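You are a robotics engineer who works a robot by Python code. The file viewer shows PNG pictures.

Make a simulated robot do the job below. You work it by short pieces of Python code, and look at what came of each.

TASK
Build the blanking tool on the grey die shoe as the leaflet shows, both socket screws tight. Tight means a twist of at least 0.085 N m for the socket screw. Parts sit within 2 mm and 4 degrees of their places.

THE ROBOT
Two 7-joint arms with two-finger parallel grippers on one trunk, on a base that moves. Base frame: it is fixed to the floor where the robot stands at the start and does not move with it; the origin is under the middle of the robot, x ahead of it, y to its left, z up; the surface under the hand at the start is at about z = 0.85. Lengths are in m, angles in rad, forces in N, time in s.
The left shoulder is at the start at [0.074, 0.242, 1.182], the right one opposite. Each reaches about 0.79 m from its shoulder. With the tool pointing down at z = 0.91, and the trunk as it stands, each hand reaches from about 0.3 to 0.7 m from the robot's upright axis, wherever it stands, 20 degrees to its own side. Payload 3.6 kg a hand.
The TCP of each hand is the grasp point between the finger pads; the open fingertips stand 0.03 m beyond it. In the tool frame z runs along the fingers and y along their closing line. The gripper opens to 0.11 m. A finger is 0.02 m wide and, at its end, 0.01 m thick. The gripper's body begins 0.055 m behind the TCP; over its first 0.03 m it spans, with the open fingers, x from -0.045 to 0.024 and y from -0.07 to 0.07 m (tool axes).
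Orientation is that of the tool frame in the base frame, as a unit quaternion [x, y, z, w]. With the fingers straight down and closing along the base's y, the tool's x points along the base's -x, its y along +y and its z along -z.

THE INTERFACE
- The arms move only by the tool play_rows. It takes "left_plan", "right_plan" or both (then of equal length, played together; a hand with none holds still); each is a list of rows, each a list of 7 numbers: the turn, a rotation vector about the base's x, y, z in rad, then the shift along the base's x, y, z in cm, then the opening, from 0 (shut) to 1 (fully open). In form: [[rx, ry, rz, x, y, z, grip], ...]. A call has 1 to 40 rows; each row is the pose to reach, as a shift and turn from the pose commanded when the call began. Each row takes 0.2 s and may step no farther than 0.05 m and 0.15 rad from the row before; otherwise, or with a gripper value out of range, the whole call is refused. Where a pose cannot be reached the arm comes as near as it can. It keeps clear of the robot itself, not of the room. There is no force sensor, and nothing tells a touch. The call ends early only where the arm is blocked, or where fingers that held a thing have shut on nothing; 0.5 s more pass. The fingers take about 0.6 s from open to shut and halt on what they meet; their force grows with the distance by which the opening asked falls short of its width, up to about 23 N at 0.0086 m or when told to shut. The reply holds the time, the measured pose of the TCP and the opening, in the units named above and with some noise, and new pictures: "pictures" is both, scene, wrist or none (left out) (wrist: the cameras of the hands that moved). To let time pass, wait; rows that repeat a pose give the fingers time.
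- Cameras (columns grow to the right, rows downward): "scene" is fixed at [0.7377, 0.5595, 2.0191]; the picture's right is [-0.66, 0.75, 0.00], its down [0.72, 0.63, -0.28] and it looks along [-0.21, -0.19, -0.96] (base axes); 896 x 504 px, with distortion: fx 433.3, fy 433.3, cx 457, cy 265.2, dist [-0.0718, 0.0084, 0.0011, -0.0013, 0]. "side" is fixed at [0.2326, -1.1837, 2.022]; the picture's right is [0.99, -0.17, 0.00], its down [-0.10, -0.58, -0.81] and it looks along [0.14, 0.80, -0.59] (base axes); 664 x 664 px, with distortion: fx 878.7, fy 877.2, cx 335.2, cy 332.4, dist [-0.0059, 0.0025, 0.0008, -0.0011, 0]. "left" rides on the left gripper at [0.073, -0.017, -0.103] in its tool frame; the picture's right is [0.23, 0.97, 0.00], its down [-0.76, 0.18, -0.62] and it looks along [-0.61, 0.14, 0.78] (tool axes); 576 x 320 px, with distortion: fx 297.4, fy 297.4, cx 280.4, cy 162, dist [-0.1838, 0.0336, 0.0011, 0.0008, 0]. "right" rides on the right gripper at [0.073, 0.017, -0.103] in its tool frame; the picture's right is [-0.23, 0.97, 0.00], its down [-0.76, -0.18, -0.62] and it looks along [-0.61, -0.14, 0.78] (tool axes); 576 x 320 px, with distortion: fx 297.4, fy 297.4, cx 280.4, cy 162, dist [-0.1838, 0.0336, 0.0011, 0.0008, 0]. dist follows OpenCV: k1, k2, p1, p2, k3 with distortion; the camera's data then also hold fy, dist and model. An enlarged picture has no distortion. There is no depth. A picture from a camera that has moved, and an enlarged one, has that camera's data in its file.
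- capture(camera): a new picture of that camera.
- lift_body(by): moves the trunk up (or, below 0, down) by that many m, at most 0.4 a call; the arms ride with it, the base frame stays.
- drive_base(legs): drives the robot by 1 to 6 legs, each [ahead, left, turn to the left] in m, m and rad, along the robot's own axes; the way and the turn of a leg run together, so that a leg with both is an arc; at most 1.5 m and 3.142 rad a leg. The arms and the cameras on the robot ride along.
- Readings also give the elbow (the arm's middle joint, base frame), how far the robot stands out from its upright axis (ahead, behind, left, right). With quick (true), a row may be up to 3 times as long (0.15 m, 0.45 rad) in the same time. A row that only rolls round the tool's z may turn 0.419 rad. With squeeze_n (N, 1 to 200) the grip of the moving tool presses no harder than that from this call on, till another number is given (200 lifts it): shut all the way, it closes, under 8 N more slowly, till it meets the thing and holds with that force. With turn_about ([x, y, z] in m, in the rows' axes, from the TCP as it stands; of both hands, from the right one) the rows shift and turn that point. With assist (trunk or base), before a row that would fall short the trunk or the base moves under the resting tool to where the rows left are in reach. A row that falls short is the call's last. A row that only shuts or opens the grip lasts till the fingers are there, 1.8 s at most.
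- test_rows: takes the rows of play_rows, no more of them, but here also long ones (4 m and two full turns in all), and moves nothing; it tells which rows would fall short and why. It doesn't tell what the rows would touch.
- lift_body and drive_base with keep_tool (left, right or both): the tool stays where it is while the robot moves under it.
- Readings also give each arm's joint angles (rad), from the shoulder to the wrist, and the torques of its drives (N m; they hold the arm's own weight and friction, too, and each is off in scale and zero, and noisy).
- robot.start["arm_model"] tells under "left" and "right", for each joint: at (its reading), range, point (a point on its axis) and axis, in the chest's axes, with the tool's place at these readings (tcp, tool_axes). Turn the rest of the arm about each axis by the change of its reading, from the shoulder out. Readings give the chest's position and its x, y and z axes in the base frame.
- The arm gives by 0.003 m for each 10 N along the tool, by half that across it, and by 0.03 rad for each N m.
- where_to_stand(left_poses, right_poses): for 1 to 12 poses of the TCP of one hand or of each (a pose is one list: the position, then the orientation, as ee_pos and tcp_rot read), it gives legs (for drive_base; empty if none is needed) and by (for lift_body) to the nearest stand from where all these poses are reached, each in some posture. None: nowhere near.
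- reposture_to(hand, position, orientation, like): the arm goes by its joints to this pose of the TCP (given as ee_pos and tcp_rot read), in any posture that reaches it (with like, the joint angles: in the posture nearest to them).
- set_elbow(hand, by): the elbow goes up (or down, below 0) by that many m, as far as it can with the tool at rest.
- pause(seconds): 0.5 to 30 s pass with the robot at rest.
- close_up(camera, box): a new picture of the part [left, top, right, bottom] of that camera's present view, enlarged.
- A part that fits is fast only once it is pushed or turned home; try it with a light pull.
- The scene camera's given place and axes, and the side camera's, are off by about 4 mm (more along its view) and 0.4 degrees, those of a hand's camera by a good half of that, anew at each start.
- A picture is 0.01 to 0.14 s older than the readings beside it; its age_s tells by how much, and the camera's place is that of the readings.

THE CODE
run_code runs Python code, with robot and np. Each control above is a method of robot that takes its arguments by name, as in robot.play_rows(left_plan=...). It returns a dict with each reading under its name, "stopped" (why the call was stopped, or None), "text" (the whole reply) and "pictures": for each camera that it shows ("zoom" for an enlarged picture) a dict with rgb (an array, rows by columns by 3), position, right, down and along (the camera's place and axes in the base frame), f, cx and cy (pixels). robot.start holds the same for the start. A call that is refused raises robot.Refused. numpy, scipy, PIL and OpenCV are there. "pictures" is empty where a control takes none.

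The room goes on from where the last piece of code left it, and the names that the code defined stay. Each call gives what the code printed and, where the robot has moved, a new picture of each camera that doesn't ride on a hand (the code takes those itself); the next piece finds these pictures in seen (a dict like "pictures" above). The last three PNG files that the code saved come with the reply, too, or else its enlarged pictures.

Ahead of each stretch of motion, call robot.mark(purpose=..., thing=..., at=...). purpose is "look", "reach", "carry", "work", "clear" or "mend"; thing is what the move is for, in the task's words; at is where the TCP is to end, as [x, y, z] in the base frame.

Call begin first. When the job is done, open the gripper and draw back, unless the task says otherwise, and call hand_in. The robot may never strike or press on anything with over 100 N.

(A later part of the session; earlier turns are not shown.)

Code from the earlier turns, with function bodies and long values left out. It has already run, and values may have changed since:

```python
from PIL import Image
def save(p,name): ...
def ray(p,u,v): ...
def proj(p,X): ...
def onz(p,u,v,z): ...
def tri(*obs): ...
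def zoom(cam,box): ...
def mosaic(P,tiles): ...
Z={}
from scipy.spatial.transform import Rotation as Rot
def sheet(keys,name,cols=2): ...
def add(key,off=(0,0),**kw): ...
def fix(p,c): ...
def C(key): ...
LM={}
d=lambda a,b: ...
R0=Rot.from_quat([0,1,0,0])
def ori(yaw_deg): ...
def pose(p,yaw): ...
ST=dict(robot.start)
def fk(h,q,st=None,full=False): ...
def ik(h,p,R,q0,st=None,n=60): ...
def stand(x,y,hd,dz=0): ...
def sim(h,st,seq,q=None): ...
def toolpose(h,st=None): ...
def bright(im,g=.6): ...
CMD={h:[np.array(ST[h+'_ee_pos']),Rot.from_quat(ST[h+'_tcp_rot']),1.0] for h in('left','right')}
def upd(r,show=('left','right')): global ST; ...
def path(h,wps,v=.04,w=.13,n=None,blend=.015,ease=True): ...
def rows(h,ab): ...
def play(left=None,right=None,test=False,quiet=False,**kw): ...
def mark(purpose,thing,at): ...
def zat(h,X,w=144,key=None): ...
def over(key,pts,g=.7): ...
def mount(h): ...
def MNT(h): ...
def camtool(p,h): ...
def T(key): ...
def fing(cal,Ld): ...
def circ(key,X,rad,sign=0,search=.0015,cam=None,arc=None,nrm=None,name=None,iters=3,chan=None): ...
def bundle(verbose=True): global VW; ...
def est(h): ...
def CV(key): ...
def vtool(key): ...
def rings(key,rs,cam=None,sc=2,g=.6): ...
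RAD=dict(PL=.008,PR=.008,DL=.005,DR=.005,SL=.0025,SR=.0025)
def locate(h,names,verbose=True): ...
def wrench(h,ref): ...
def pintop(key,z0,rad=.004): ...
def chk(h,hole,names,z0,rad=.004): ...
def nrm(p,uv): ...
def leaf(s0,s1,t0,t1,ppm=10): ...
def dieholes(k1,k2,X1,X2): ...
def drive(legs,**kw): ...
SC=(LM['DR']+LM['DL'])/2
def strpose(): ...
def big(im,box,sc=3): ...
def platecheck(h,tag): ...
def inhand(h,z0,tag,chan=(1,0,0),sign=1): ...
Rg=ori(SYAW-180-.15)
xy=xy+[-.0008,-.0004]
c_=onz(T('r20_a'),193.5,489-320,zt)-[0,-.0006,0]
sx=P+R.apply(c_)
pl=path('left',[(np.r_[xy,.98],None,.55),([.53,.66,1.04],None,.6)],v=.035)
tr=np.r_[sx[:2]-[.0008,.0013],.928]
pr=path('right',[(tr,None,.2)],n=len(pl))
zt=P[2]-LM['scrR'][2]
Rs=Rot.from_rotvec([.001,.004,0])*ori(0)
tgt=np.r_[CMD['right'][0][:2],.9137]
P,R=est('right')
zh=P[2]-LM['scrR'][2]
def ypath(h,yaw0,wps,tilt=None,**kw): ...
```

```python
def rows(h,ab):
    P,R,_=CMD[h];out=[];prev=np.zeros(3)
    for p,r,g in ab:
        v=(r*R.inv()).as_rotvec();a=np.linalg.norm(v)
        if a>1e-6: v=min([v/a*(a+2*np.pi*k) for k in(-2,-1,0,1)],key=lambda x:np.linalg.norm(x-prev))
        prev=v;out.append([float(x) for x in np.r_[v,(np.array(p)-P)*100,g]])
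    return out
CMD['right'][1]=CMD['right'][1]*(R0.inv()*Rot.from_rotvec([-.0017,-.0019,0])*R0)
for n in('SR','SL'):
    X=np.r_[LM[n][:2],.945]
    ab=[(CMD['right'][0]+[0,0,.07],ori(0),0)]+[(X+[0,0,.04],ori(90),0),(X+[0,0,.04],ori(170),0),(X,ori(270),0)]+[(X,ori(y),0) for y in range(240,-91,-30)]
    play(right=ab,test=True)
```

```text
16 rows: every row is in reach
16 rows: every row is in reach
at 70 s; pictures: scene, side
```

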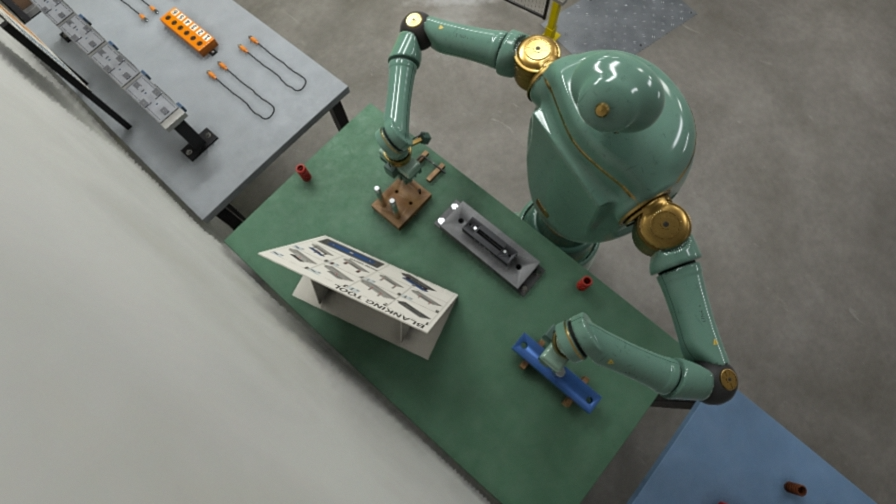

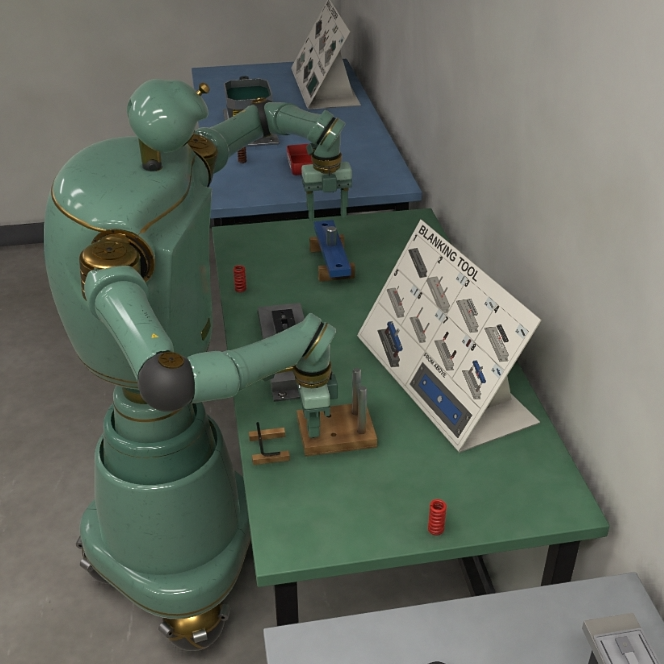

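```python
OFF=np.array([-.001,.0003,0]);ZS=.9045
LM['hSR']=np.r_[LM['SR'][:2],ZS];LM['hSL']=np.r_[LM['SL'][:2],ZS];RAD.update(hSR=.0033,hSL=.0033)
p0=CMD['right'][0]+[.0004,.0009,0];tgt=np.r_[LM['SR'][:2],.976]+OFF
mark('carry','socket screw',tgt)
pr=[(p0+[0,0,dz],ori(0),0) for dz in(.003,.012,.026)]
sv=list(CMD['right']);CMD['right']=list(pr[-1])
pr+=ypath('right',0,[(np.r_[p0[:2],.985],40,0),(tgt+[0,0,.01],235,0),(tgt,270,0)],w=.145);CMD['right']=sv
print(len(pr));play(right=pr);YAW=270;P,R=est('right')
zat('right',P+R.apply([0,0,.05]),110,'r23_a');Z['r23_f']=robot.capture(camera='right')['pictures']['right']
zat('side',LM['hSR']+[0,0,.02],70,'s_t');zat('scene',LM['hSR']+[0,0,.02],100,'c_t');zat('left',LM['hSR']+[0,0,.02],96,'l_t')
sheet([over('r23_a',['hSR','tDR'],.5),over('r23_f',['hSR','tDR','PR'],.5),over('s_t',['hSR','tDR'])[172:492,44:620],over('c_t',['hSR','tDR'])[93:413,160:736],over('l_t',['hSR'])],'a.png')
```

```text
38
t=77.5 right pos [0.3903 0.2958 0.9782] err mm [1.  1.2 2.2] rot err mrad [2.8 2.8 5.7] open 0.0083 
   q [1.361, 0.37, -1.265, 2.136, 2.293, -2.417, -2.456] tau [13.75, -0.96, 6.88, 1.54, 0.21, -0.03, 0.08]
 est [0.3904 0.2961 0.9778] vs cmd mm [1.1 1.5 1.8] fk [0.8 1.2 1.9] rot [1.2 2.9 5.4]
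a.png cell 576 320
at 78 s; pictures: scene, side, a.png
```

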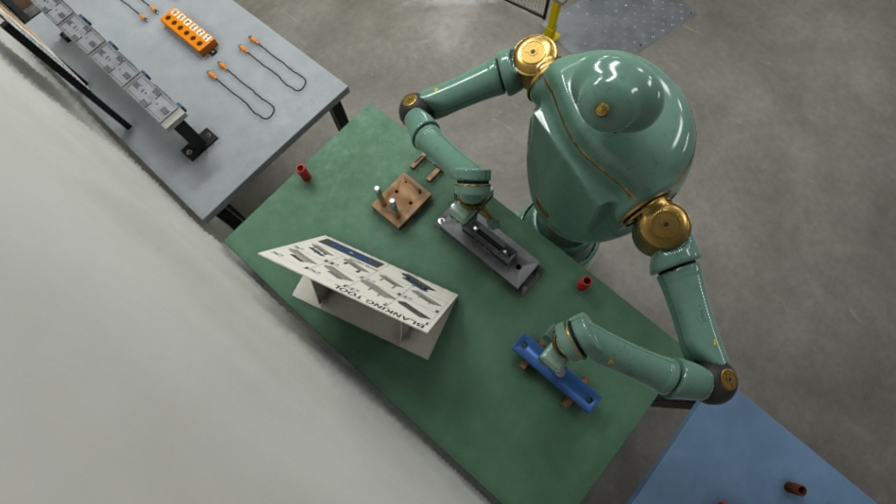

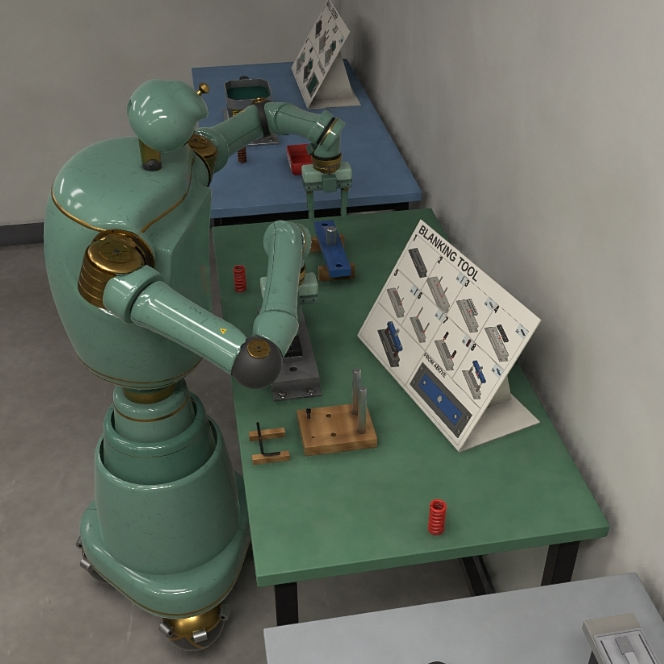

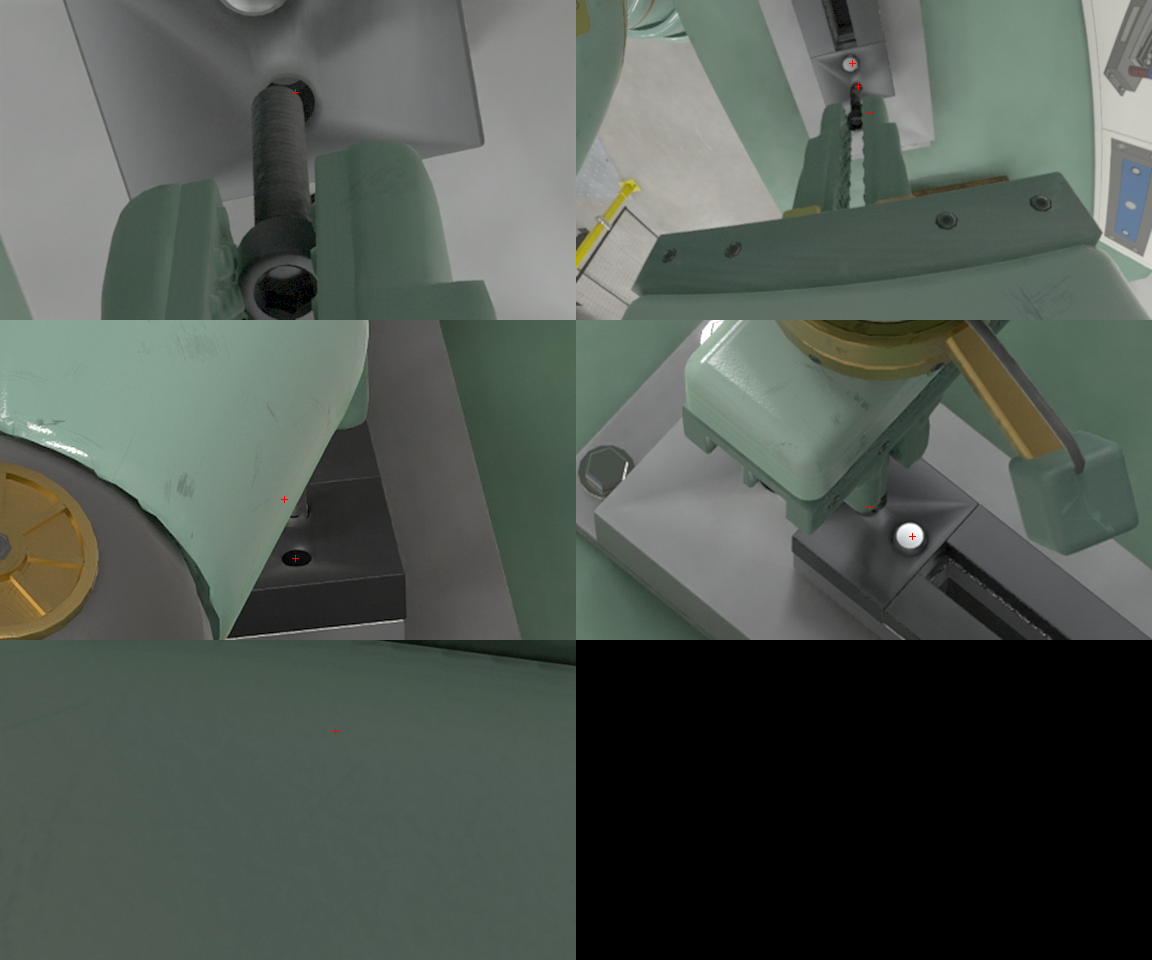

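```python
def zavg(cam,X,w,key,n=4):
    zs_=[zat(cam,X,w) for i in range(n)];z=zs_[0];z['rgb']=np.mean([q['rgb'] for q in zs_],0).round().astype(np.uint8);Z[key]=z;return z
zavg('right',P+R.apply([0,0,.045]),104,'r23_b');zavg('scene',LM['hSR']+[0,0,.01],50,'c_t')
zh=.0245
a=rings('r23_b',[],T('r23_b'),3,.5)[:,560:1160];b=rings('r23_b',[([-.0009,-.0007,zh],.0045),([-.0009,-.0007,zh+.006],.005),([-.0009,-.0007,zh+.038],.003)],T('r23_b'),3,.5)[:,560:1160]
Image.fromarray(np.hstack([a,b])).save('a.png')
Image.fromarray(rings('c_t',[(LM['hSR'],.0033),(P+R.apply([-.0009,0,zh+.038]),.003)],sc=1,g=.5)).save('b.png')
Image.fromarray(leaf(.15,.3,.38,.48,16)).save('c.png')
```

```text
at 78 s; pictures: a.png, b.png, c.png
```

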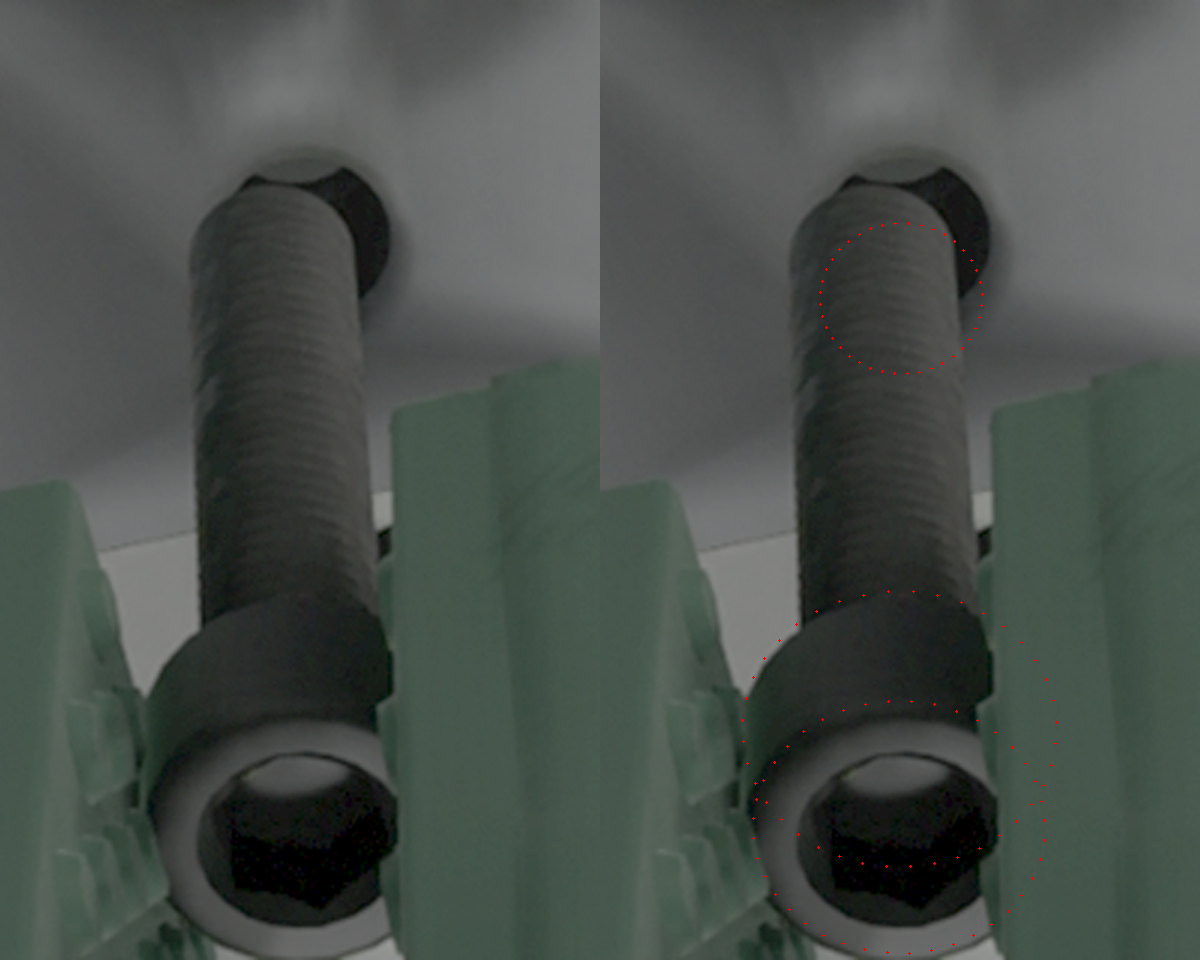

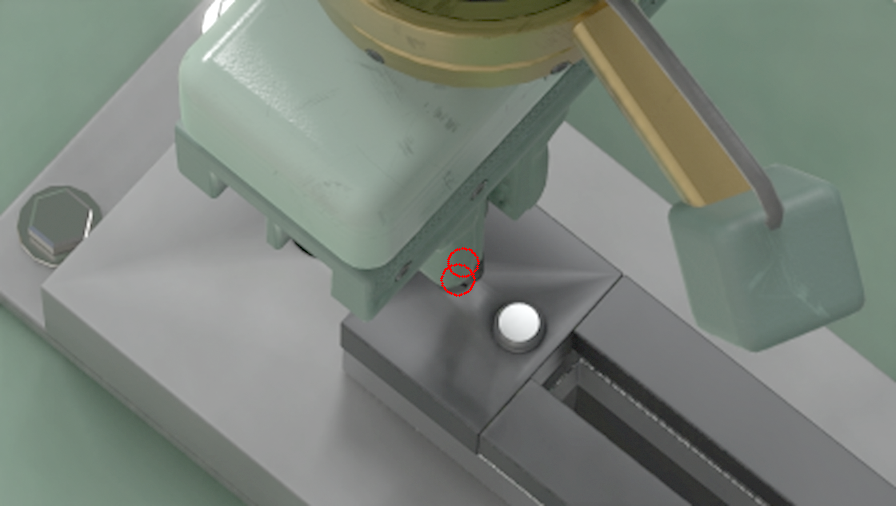

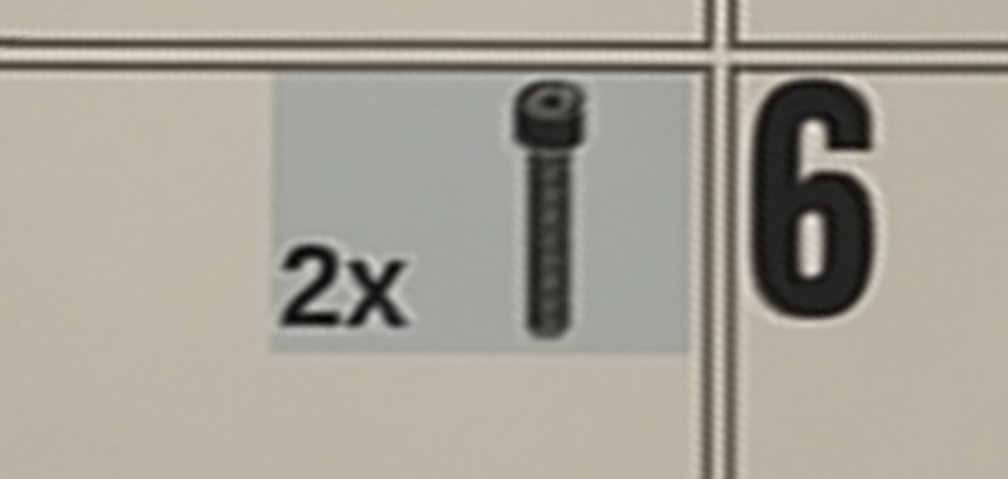

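```python
zh=.0245;zt=P[2]-ZS
TIP=onz(T('r23_b'),(272+560)/3-.33,260/3-.33,zh+.0405);Hh=onz(T('r23_b'),(307+560)/3-.33,228/3-.33,zt);HEAD=onz(T('r23_b'),(299+560)/3-.33,838/3-.33,zh)
def dowel_in_tool(h,name,P,R,key=None):
    key=key or h[0]+'_d';zat(h,LM[name]+OFF,110,key);g=R.inv().apply(LM[name]+OFF-P)
    best=None
    for dx,dy in((0,0),(.001,0),(-.001,0),(0,.001),(0,-.001)):
        q=circ(key,g+[dx,dy,0],.004,-1,search=.001,cam=T(key));sc=abs(q[1]-8)+q[2]*5
        if best is None or sc<best[0]: best=(sc,q)
    print(' dowel',best[1]);return best[1][0]
Dw=dowel_in_tool('right','tDR',P,R)
print(TIP,Hh,HEAD,'hole from dowel',Dw+R.inv().apply(LM['hSR']-LM['tDR']))
dl=R.apply(Hh-TIP);print(dl,'hole by readings',P+R.apply(Hh))
tgt=np.r_[(CMD['right'][0]+dl)[:2],.9705];mark('carry','socket screw',tgt)
play(right=path('right',[(tgt,None,0)],n=2));P,R=est('right');ref=ST
Dw=dowel_in_tool('right','tDR',P,R);print('hole-tip',R.apply(Dw-TIP)+LM['hSR']-LM['tDR'])
zavg('right',P+R.apply([0,0,.055]),104,'r24_b')
Image.fromarray(rings('r24_b',[(np.r_[TIP[:2],P[2]-ZS],.0033),(Dw,.004)],T('r24_b'),3,.5)[:,460:1260]).save('a.png')
```

```text
dowel (array([ 0.0142, -0.0013,  0.0693]), np.float64(8.03), 0.012)
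[-0.0003 -0.0017  0.065 ] [-0.0029 -0.0009  0.0733] [-0.0012 -0.0008  0.0245] hole from dowel [-0.0028 -0.0013  0.0733]
[ 0.0007 -0.0026 -0.0083] hole by readings [0.3892 0.2933 0.9045]
t=78.2 right pos [0.3903 0.2922 0.9736] err mm [0.2 0.2 3.1] rot err mrad [2.8 2.8 5.7] open 0.0083 
   q [1.344, 0.38, -1.26, 2.135, 2.281, -2.421, -2.468] tau [14.04, -0.25, 6.23, 1.47, 0.02, 0.01, 0.02]
 est [0.3903 0.2922 0.9737] vs cmd mm [0.2 0.2 3.2] fk [0.8 0.2 3. ] rot [2.7 4.3 4.7]
 dowel (array([ 0.0193, -0.0008,  0.0652]), np.float64(8.32), 0.174)
hole-tip [ 0.0008  0.0025 -0.0042]
at 78 s; pictures: scene, side, a.png
```

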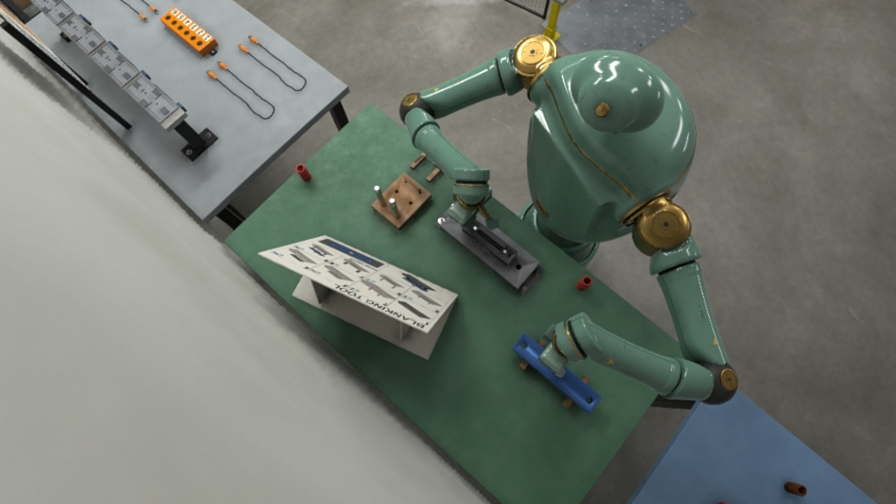

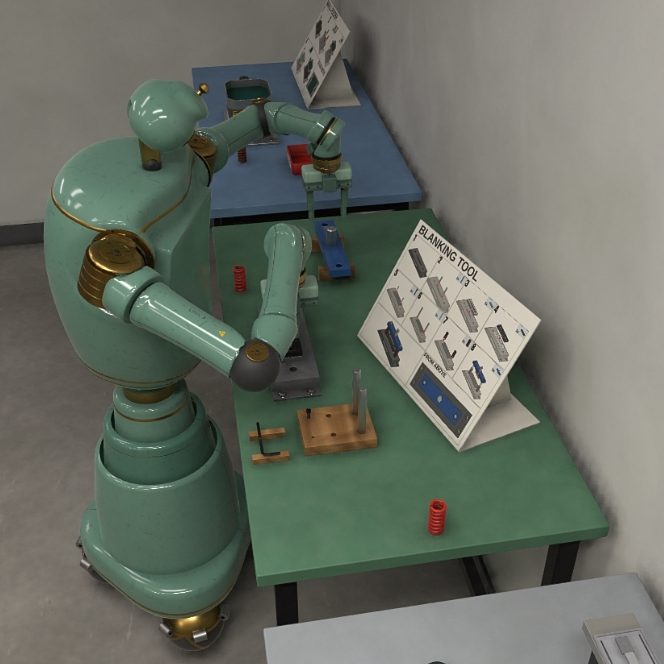

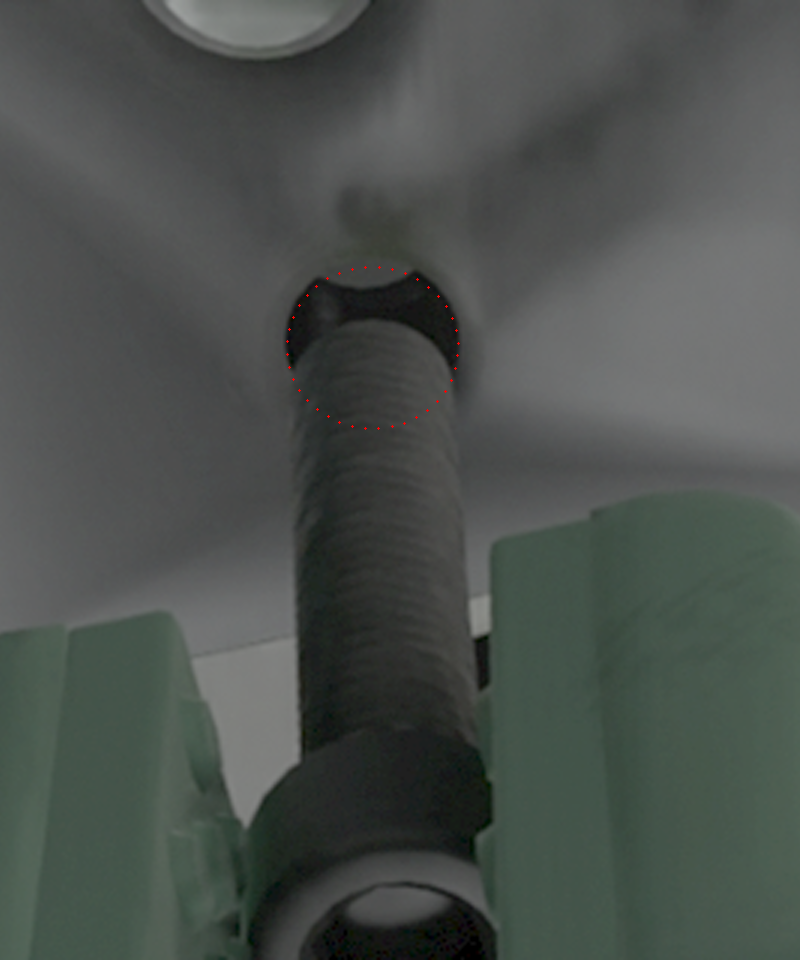

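```python
p0=CMD['right'][0].copy();sh=R.apply(np.r_[(TIP-HEAD)[:2],0])*.7;Rn=CMD['right'][1]
def sview(tag,z=.04,ringz=None):
    P,R=toolpose('right');k='r'+tag+'_b';zavg('right',P+R.apply([0,0,z]),104,k,2)
    return rings(k,[(HEAD,.0045),(np.r_[HEAD[:2],P[2]-ZS],.0033)],T(k),3,.5)[:,460:1260]
mark('carry','socket screw',np.r_[p0[:2],.94])
play(right=[(np.r_[p0[:2],zz],Rn,0) for zz in(.968,.9645,.960)]);P,R=est('right');F=wrench('right',ref);a=sview('25')
if P[2]<.9645 and F[2]>-4:
    play(right=path('right',[(np.r_[(p0+sh)[:2],.940],None,0)],n=5));P,R=est('right');F=wrench('right',ref);a=np.hstack([a,sview('26')])
Image.fromarray(a).save('a.png')
```

```text
t=79.1 right pos [0.3908 0.2941 0.9626] err mm [0.7 2.1 2.6] rot err mrad [0.  2.8 4.2] open 0.0083 
   q [1.309, 0.377, -1.265, 2.133, 2.241, -2.421, -2.477] tau [14.33, -1.19, 6.36, 1.69, 0.12, 0.08, 0.06]
 est [0.3909 0.2929 0.9626] vs cmd mm [0.8 0.9 2.6] fk [0.2 1.7 2.3] rot [-0.1  2.9  3.9]
 force exerted ~ [0.1 1.4 1. ]
t=80.4 right pos [0.3914 0.2933 0.942 ] err mm [2.  0.6 2. ] rot err mrad [0.  5.7 5.7] open 0.0084 
   q [1.243, 0.377, -1.265, 2.119, 2.171, -2.423, -2.512] tau [13.41, -0.29, 7.07, 1.63, -0.18, -0.08, -0.05]
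 est [0.3919 0.2934 0.9418] vs cmd mm [2.5 0.8 1.8] fk [1.5 0.9 2.4] rot [0.4 5.3 5.2]
 force exerted ~ [ 1.1  0.5 -0.3]
at 80 s; pictures: scene, side, a.png
```

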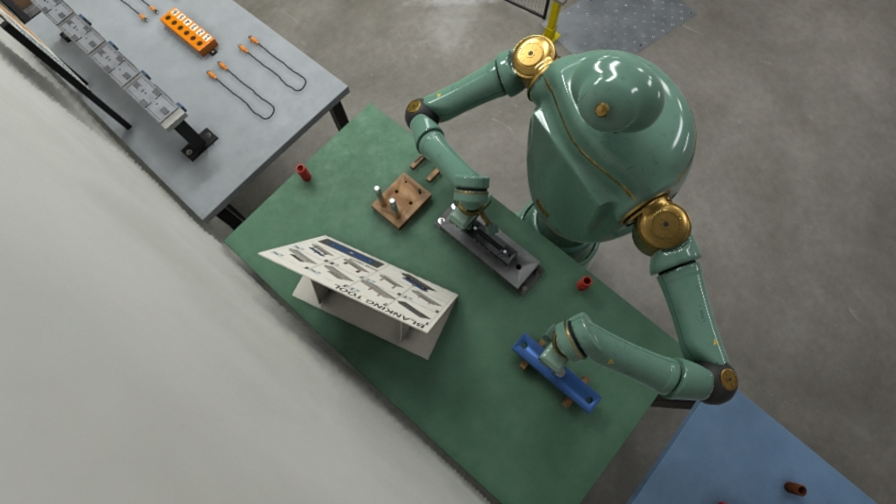

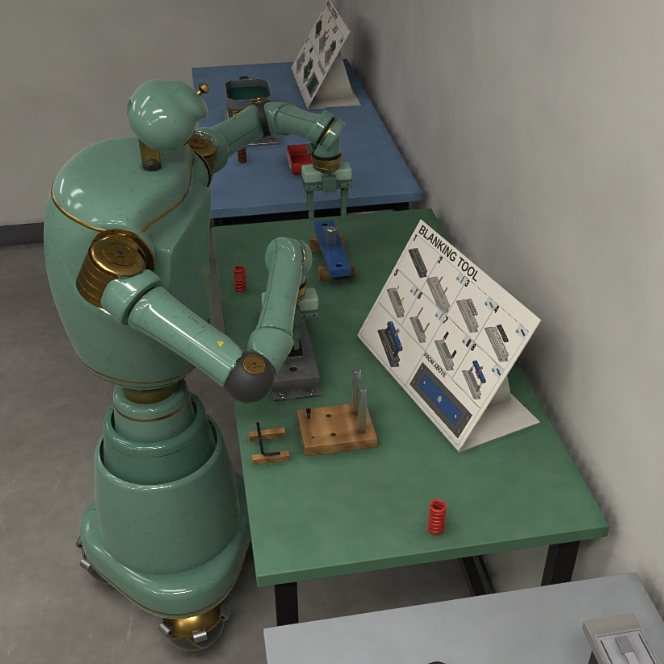

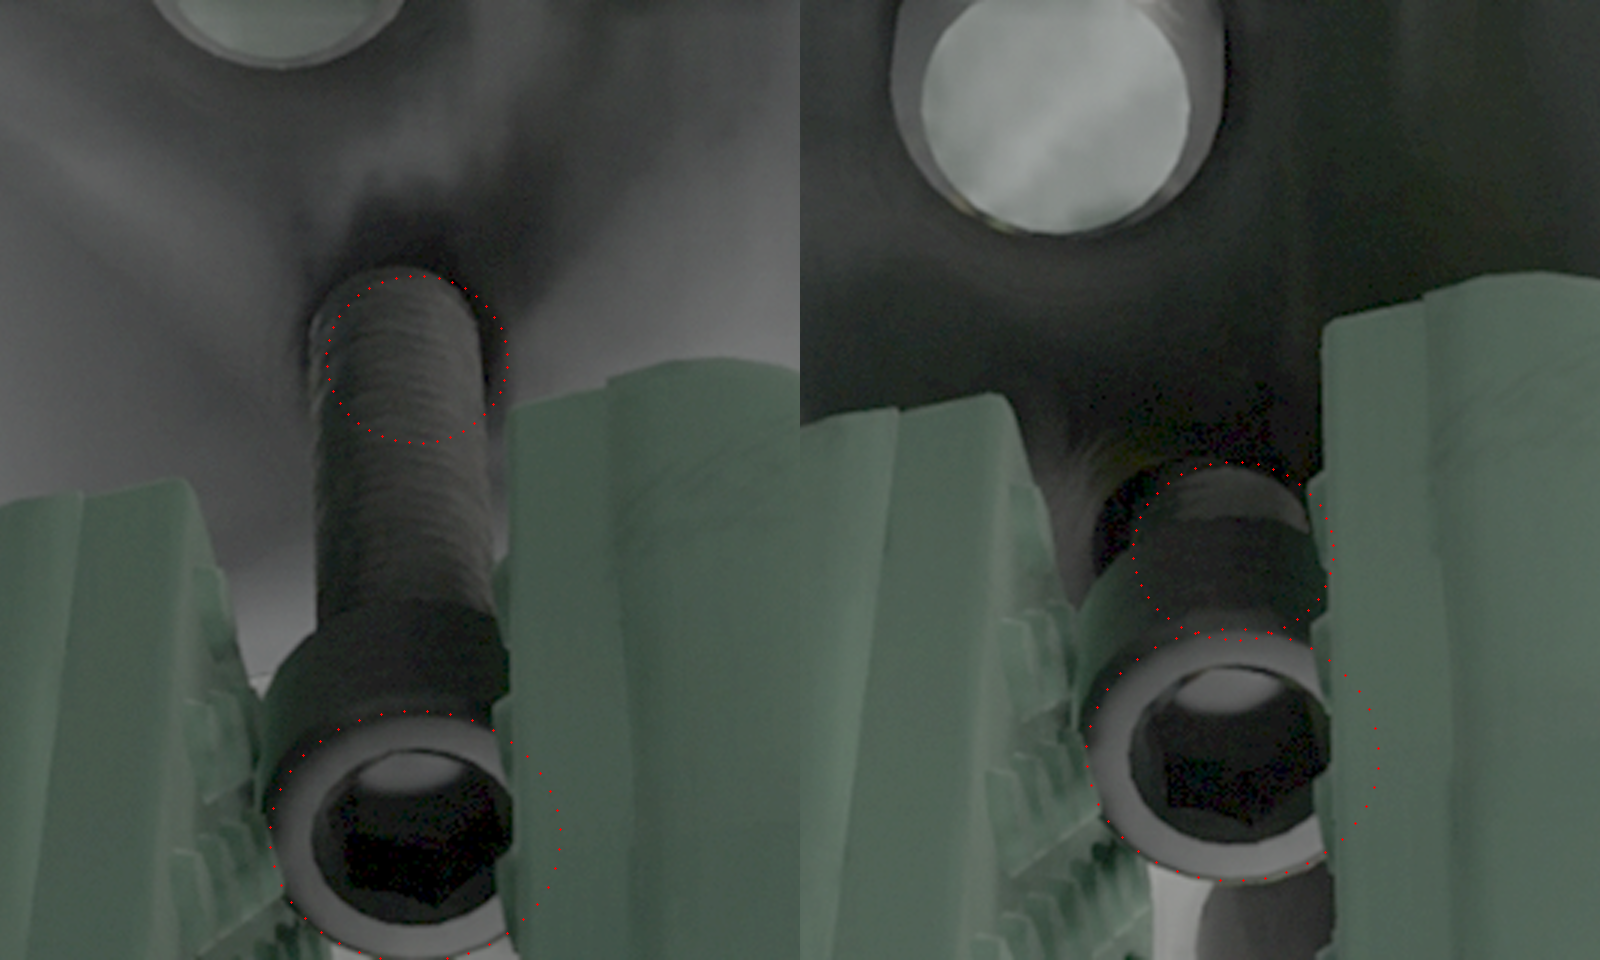

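```python
tgt=np.r_[CMD['right'][0][:2]+[-.0003,0],.9362];mark('work','socket screw',tgt)
play(right=path('right',[(tgt,None,0)],n=2));P,R=est('right');F=wrench('right',ref);Image.fromarray(sview('27')).save('a.png')
Dw=dowel_in_tool('right','tDR',P,R)
```

```text
t=81.1 right pos [0.39   0.294  0.9396] err mm [0.9 1.3 3.4] rot err mrad [2.8 5.7 5.7] open 0.0085 
   q [1.234, 0.379, -1.265, 2.122, 2.162, -2.421, -2.513] tau [12.35, -0.42, 5.53, 0.7, -0.65, -0.21, -0.03]
 est [0.3903 0.2937 0.9395] vs cmd mm [1.2 1.  3.3] fk [0.4 1.  3.9] rot [2.5 5.7 4.6]
 force exerted ~ [ 4.3  2.2 -7.1]
 dowel (array([ 0.0165, -0.0005,  0.0311]), np.float64(8.01), 0.011)
at 81 s; pictures: scene, side, a.png
```

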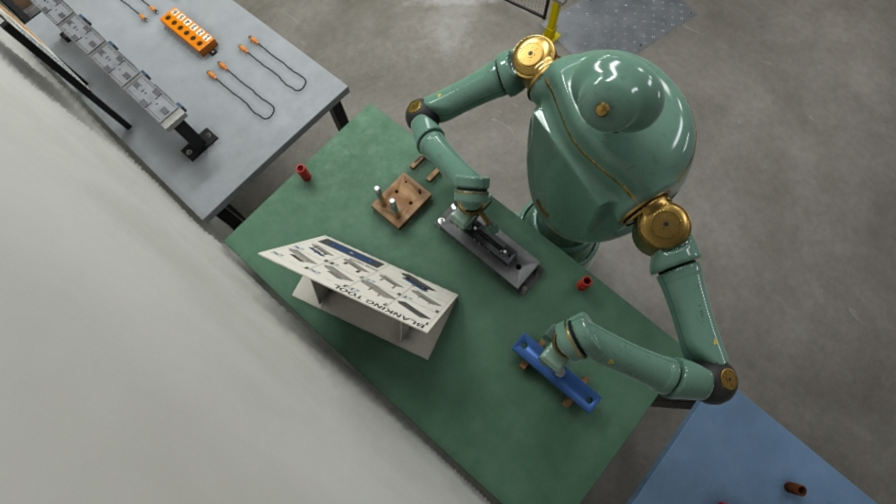

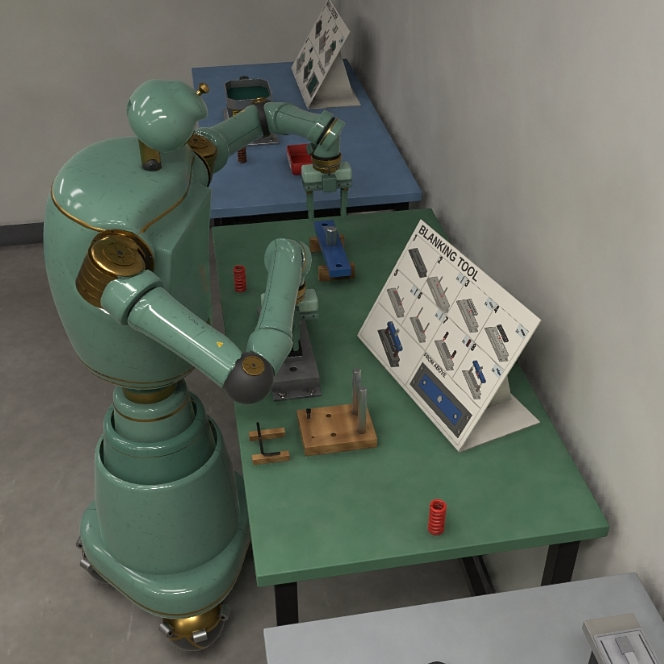

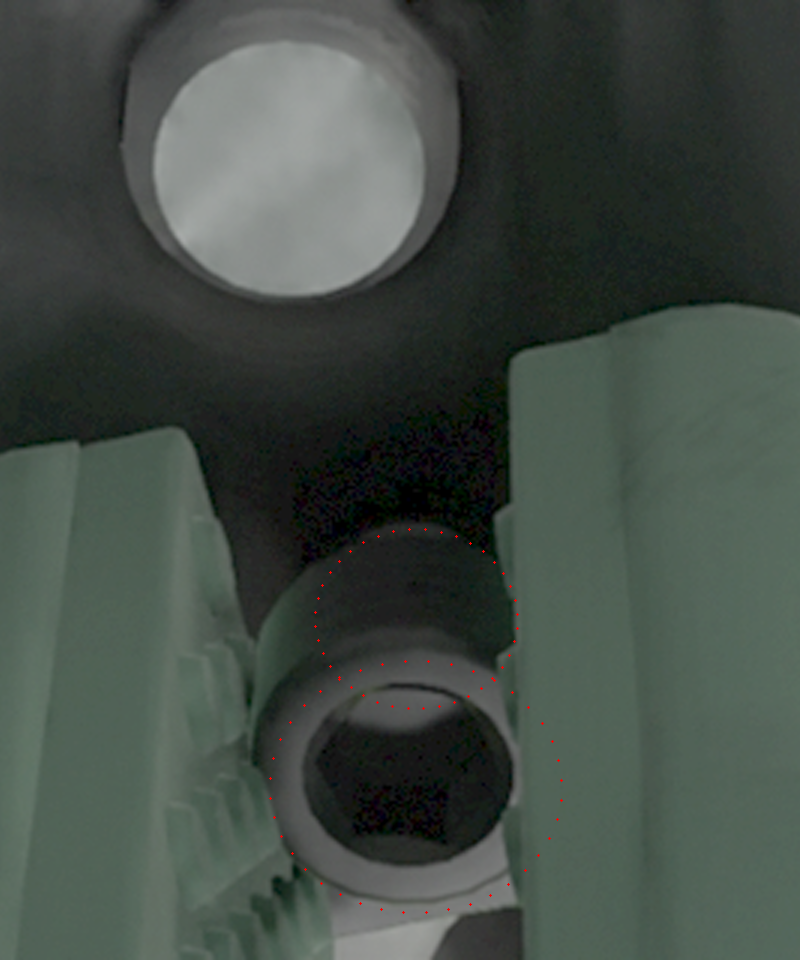

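```python
xy=CMD['right'][0][:2].copy();tgt=np.r_[xy,.9398];mark('reach','socket screw',tgt)
play(right=[(np.r_[xy,.9372],Rn,.15),(tgt,Rn,.15)]);P,R=est('right');F=wrench('right',ref)
def head(key,z,g=(0,-.0007),show=True):
    """centre of the socket's chamfer ring in the tool frame, for the head's top at tool z"""
    best=None
    for dx in(-.001,0,.001):
        for dy in(-.001,0,.001):
            q=circ(key,[g[0]+dx,g[1]+dy,z],.0032,1,search=.0007,cam=T(key));sc=abs(q[1]-6.4)+q[2]*8
            if best is None or sc<best[0]: best=(sc,q)
    print(' head',best[1]);return best[1][0]
zavg('right',P+R.apply([.005,0,.03]),104,'r28_b');Dw=dowel_in_tool('right','tDR',P,R)
ax=Dw+R.inv().apply(LM['hSR']-LM['tDR']);print('axis in tool',ax)
for zz in(.025,.026,.027): X=head('r28_b',zz)
Image.fromarray(rings('r28_b',[(X,.0032),(Dw,.004)],T('r28_b'),3,.5)[:,460:1260]).save('a.png')
```

```text
t=82.0 right pos [0.3901 0.2936 0.9421] err mm [1.  0.9 2.3] rot err mrad [2.8 5.7 5.7] open 0.0164 
   q [1.243, 0.377, -1.267, 2.122, 2.168, -2.419, -2.51] tau [12.92, -1.03, 6.33, 2.15, 0.13, 0.0, 0.03]
 est [0.3904 0.2937 0.9418] vs cmd mm [1.3 1.1 2. ] fk [1.4 1.7 2.3] rot [2.3 5.7 5.2]
 force exerted ~ [-0.3  1.3 -1. ]
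 dowel (array([ 0.0161, -0.0013,  0.0333]), np.float64(8.03), 0.011)
axis in tool [-0.001  -0.0013  0.0373]
 head (array([-0.0002, -0.0013,  0.025 ]), np.float64(6.48), 0.015)
 head (array([-0.0008, -0.0014,  0.026 ]), np.float64(6.53), 0.016)
 head (array([-0.0013, -0.0016,  0.027 ]), np.float64(6.59), 0.015)
at 82 s; pictures: scene, side, a.png
```

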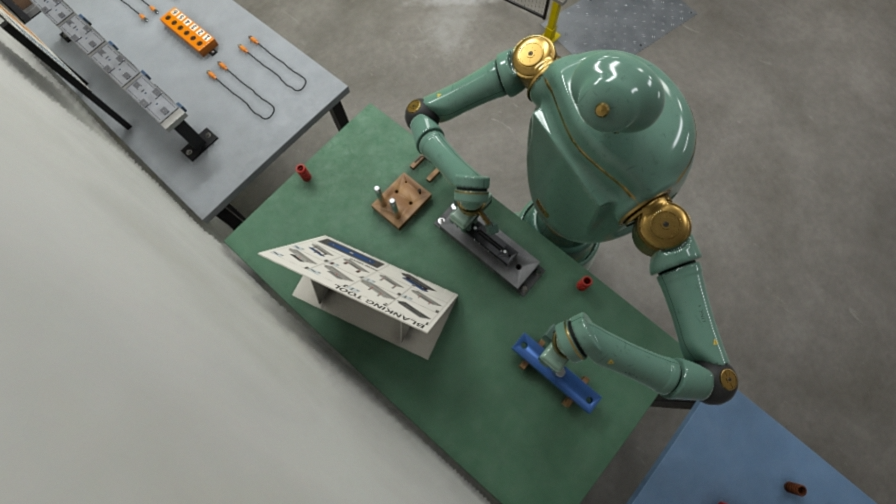

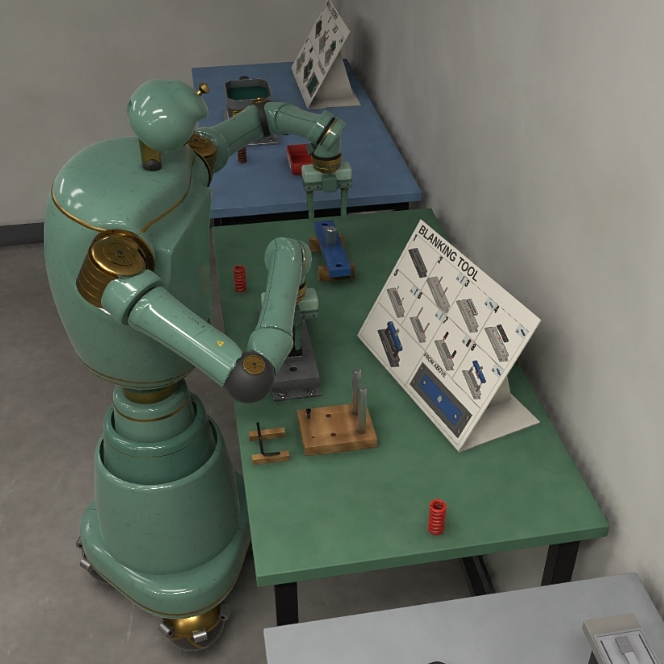

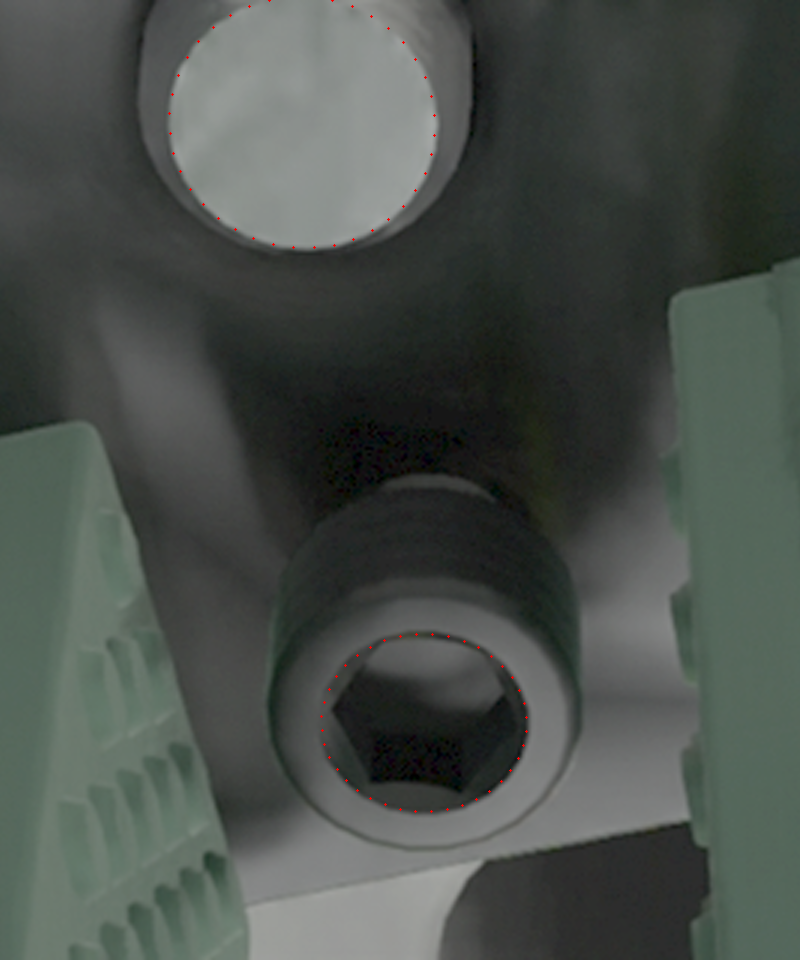

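```python
def roll(y0,y1,p0,p1,g,step=22):
    n=int(np.ceil(abs(y1-y0)/step))+1;wt=np.ones(n);wt[0]=wt[-1]=.5;u=np.cumsum(wt)/wt.sum()
    return [(np.array(p0)+(np.array(p1)-p0)*s,ori(y0+(y1-y0)*s),g) for s in u]
xy=xy+[-.0006,-.0008];p0=np.r_[xy,.9392];mark('work','socket screw',p0)
play(right=[(p0,Rn,.13),(p0,Rn,0)]);P,R=est('right')
play(right=roll(270,-40,p0-[0,0,.0005],p0-[0,0,.0012],0));YAW=-40;P,R=est('right')
def screwstate(tag,dn,hn):
    P,R=est('right');k='r'+tag+'_b';zavg('right',P+R.apply([.003,0,.03]),104,k,3)
    X=head(k,.0265)
    return P,R,X,rings(k,[(X,.00325)],T(k),3,.5)[:,460:1260]
P,R,X,im=screwstate('29','tDR','hSR');Image.fromarray(im).save('a.png')
```

```text
t=82.7 right pos [0.3891 0.2931 0.942 ] err mm [0.6 1.2 2.8] rot err mrad [0.  5.7 5.7] open 0.0085 
   q [1.243, 0.38, -1.267, 2.126, 2.169, -2.417, -2.512] tau [12.93, 0.53, 6.04, 1.75, -0.02, -0.2, 0.03]
 est [0.3894 0.2933 0.942 ] vs cmd mm [0.9 1.4 2.8] fk [0.8 2.2 3.1] rot [1.  5.8 5. ]
t=86.3 right pos [0.3894 0.2934 0.9404] err mm [0.9 1.5 2.4] rot err mrad [ 3.1 -3.2 -2.3] open 0.0084 
   q [1.918, 0.358, -1.946, 2.129, 1.979, -1.435, 2.506] tau [13.36, 0.83, 4.47, 0.2, 0.3, -0.35, 0.07]
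 est [0.3894 0.2933 0.9406] vs cmd mm [0.9 1.5 2.6] fk [1.2 1.9 3.4] rot [ 2.8 -2.5 -2.9]
 est [0.3894 0.2933 0.9406] vs cmd mm [0.9 1.5 2.6] fk [1.2 1.9 3.4] rot [ 2.8 -2.5 -2.9]
 head (array([-0.0011, -0.0009,  0.0265]), np.float64(6.34), 0.05)
at 86 s; pictures: scene, side, a.png
```

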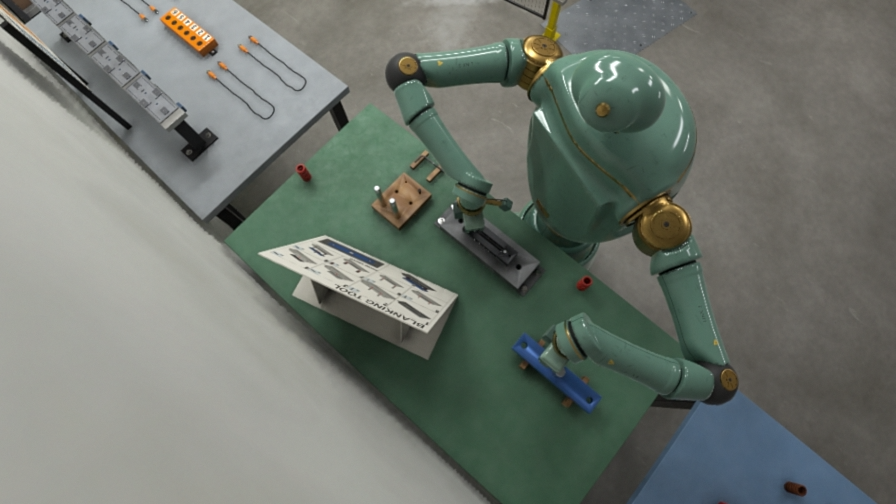

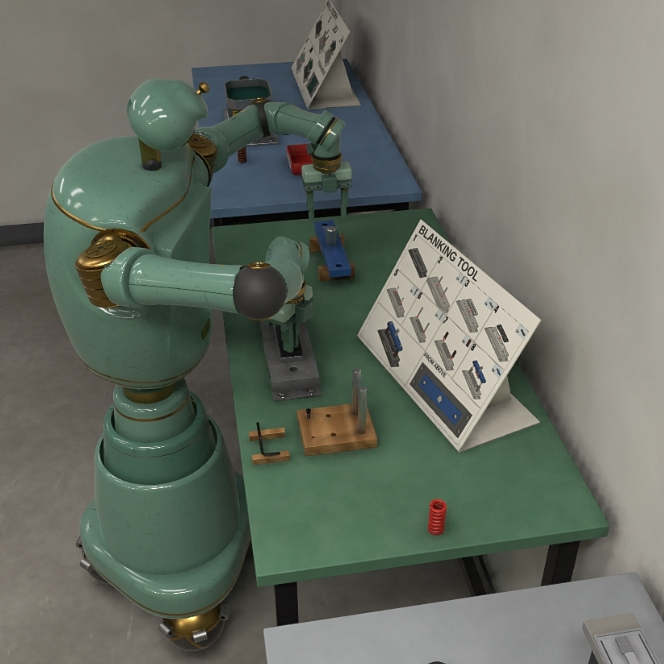

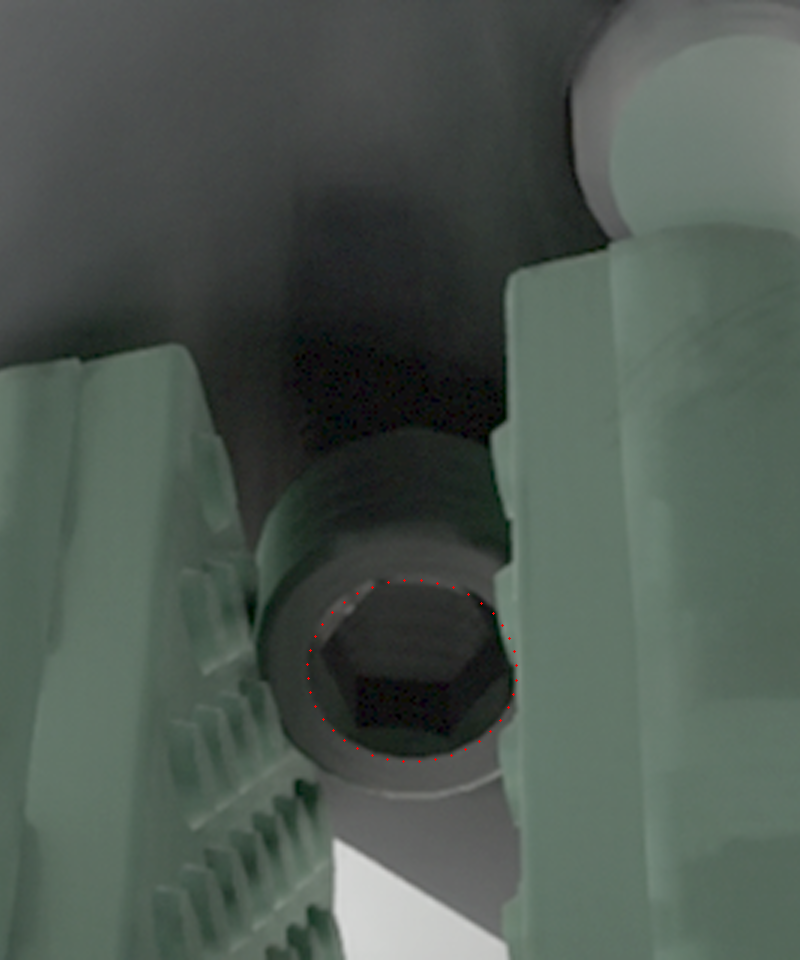

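```python
def dowelfit(h,name,P,R,key):
    g=R.inv().apply(LM[name]+OFF-P);best=None
    for dx in(-.0015,0,.0015):
        for dy in(-.0015,0,.0015):
            q=circ(key,g+[dx,dy,0],.004,0,search=.0008,cam=T(key));sc=abs(q[1]-8)+q[2]*8
            if best is None or sc<best[0]: best=(sc,q)
    print(' dowel',best[1]);return best[1][0]
def screwstate(tag,side):
    P,R=est('right');k='r'+tag;zavg('right',P+R.apply([.003,0,.03]),104,k+'_b',3);zavg('right',LM['tD'+side]+OFF,104,k+'_d',2)
    D=dowelfit('right','tD'+side,P,R,k+'_d');ax=D+R.inv().apply(np.r_[(LM['S'+side]-LM['D'+side])[:2],0])
    X=head(k+'_b',D[2]-.005,ax[:2]);c=T(k+'_b')['position'];dv=(X-c)/(X-c)[2]
    dz=np.dot(ax[:2]-X[:2],dv[:2])/np.dot(dv[:2],dv[:2]);X=X+dv*dz
    print(' axis in tool',ax,'head in tool',X,'head above dowel mm',round((D[2]-X[2])*1000,2),'tips above dowel',round((D[2]-.03)*1000,1))
    return P,R,X,D,rings(k+'_b',[(X,.00325),(D,.004)],T(k+'_b'),3,.5)[:,460:1260]
p1=CMD['right'][0].copy();mark('reach','socket screw',p1)
play(right=[(p1+[0,0,.0006],ori(YAW),.16)]+roll(YAW,280,p1+[0,0,.0008],p1+[0,0,.0003],.16));YAW=280
P,R,X,D,im=screwstate('30','R');Image.fromarray(im).save('a.png')
```

```text
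t=90.5 right pos [0.3894 0.2932 0.9387] err mm [0.9 1.3 0.4] rot err mrad [-0. -0.  4.] open 0.0177 
   q [1.211, 0.374, -1.246, 2.126, 2.176, -2.466, -2.662] tau [14.07, -1.09, 6.25, 2.04, 0.17, -0.05, 0.05]
 est [0.3901 0.293  0.9388] vs cmd mm [1.5 1.1 0.5] fk [0.3 1.2 1.1] rot [-0.8  0.9  4.2]
 dowel (array([0.0175, 0.0026, 0.0303]), np.float64(8.01), 0.01)
 head (array([-0.0006, -0.0007,  0.0253]), np.float64(6.58), 0.015)
 axis in tool [ 0.0007 -0.0004  0.0303] head in tool [ 0.0006 -0.0004  0.0232] head above dowel mm 7.08 tips above dowel 0.3
at 91 s; pictures: scene, side, a.png
```

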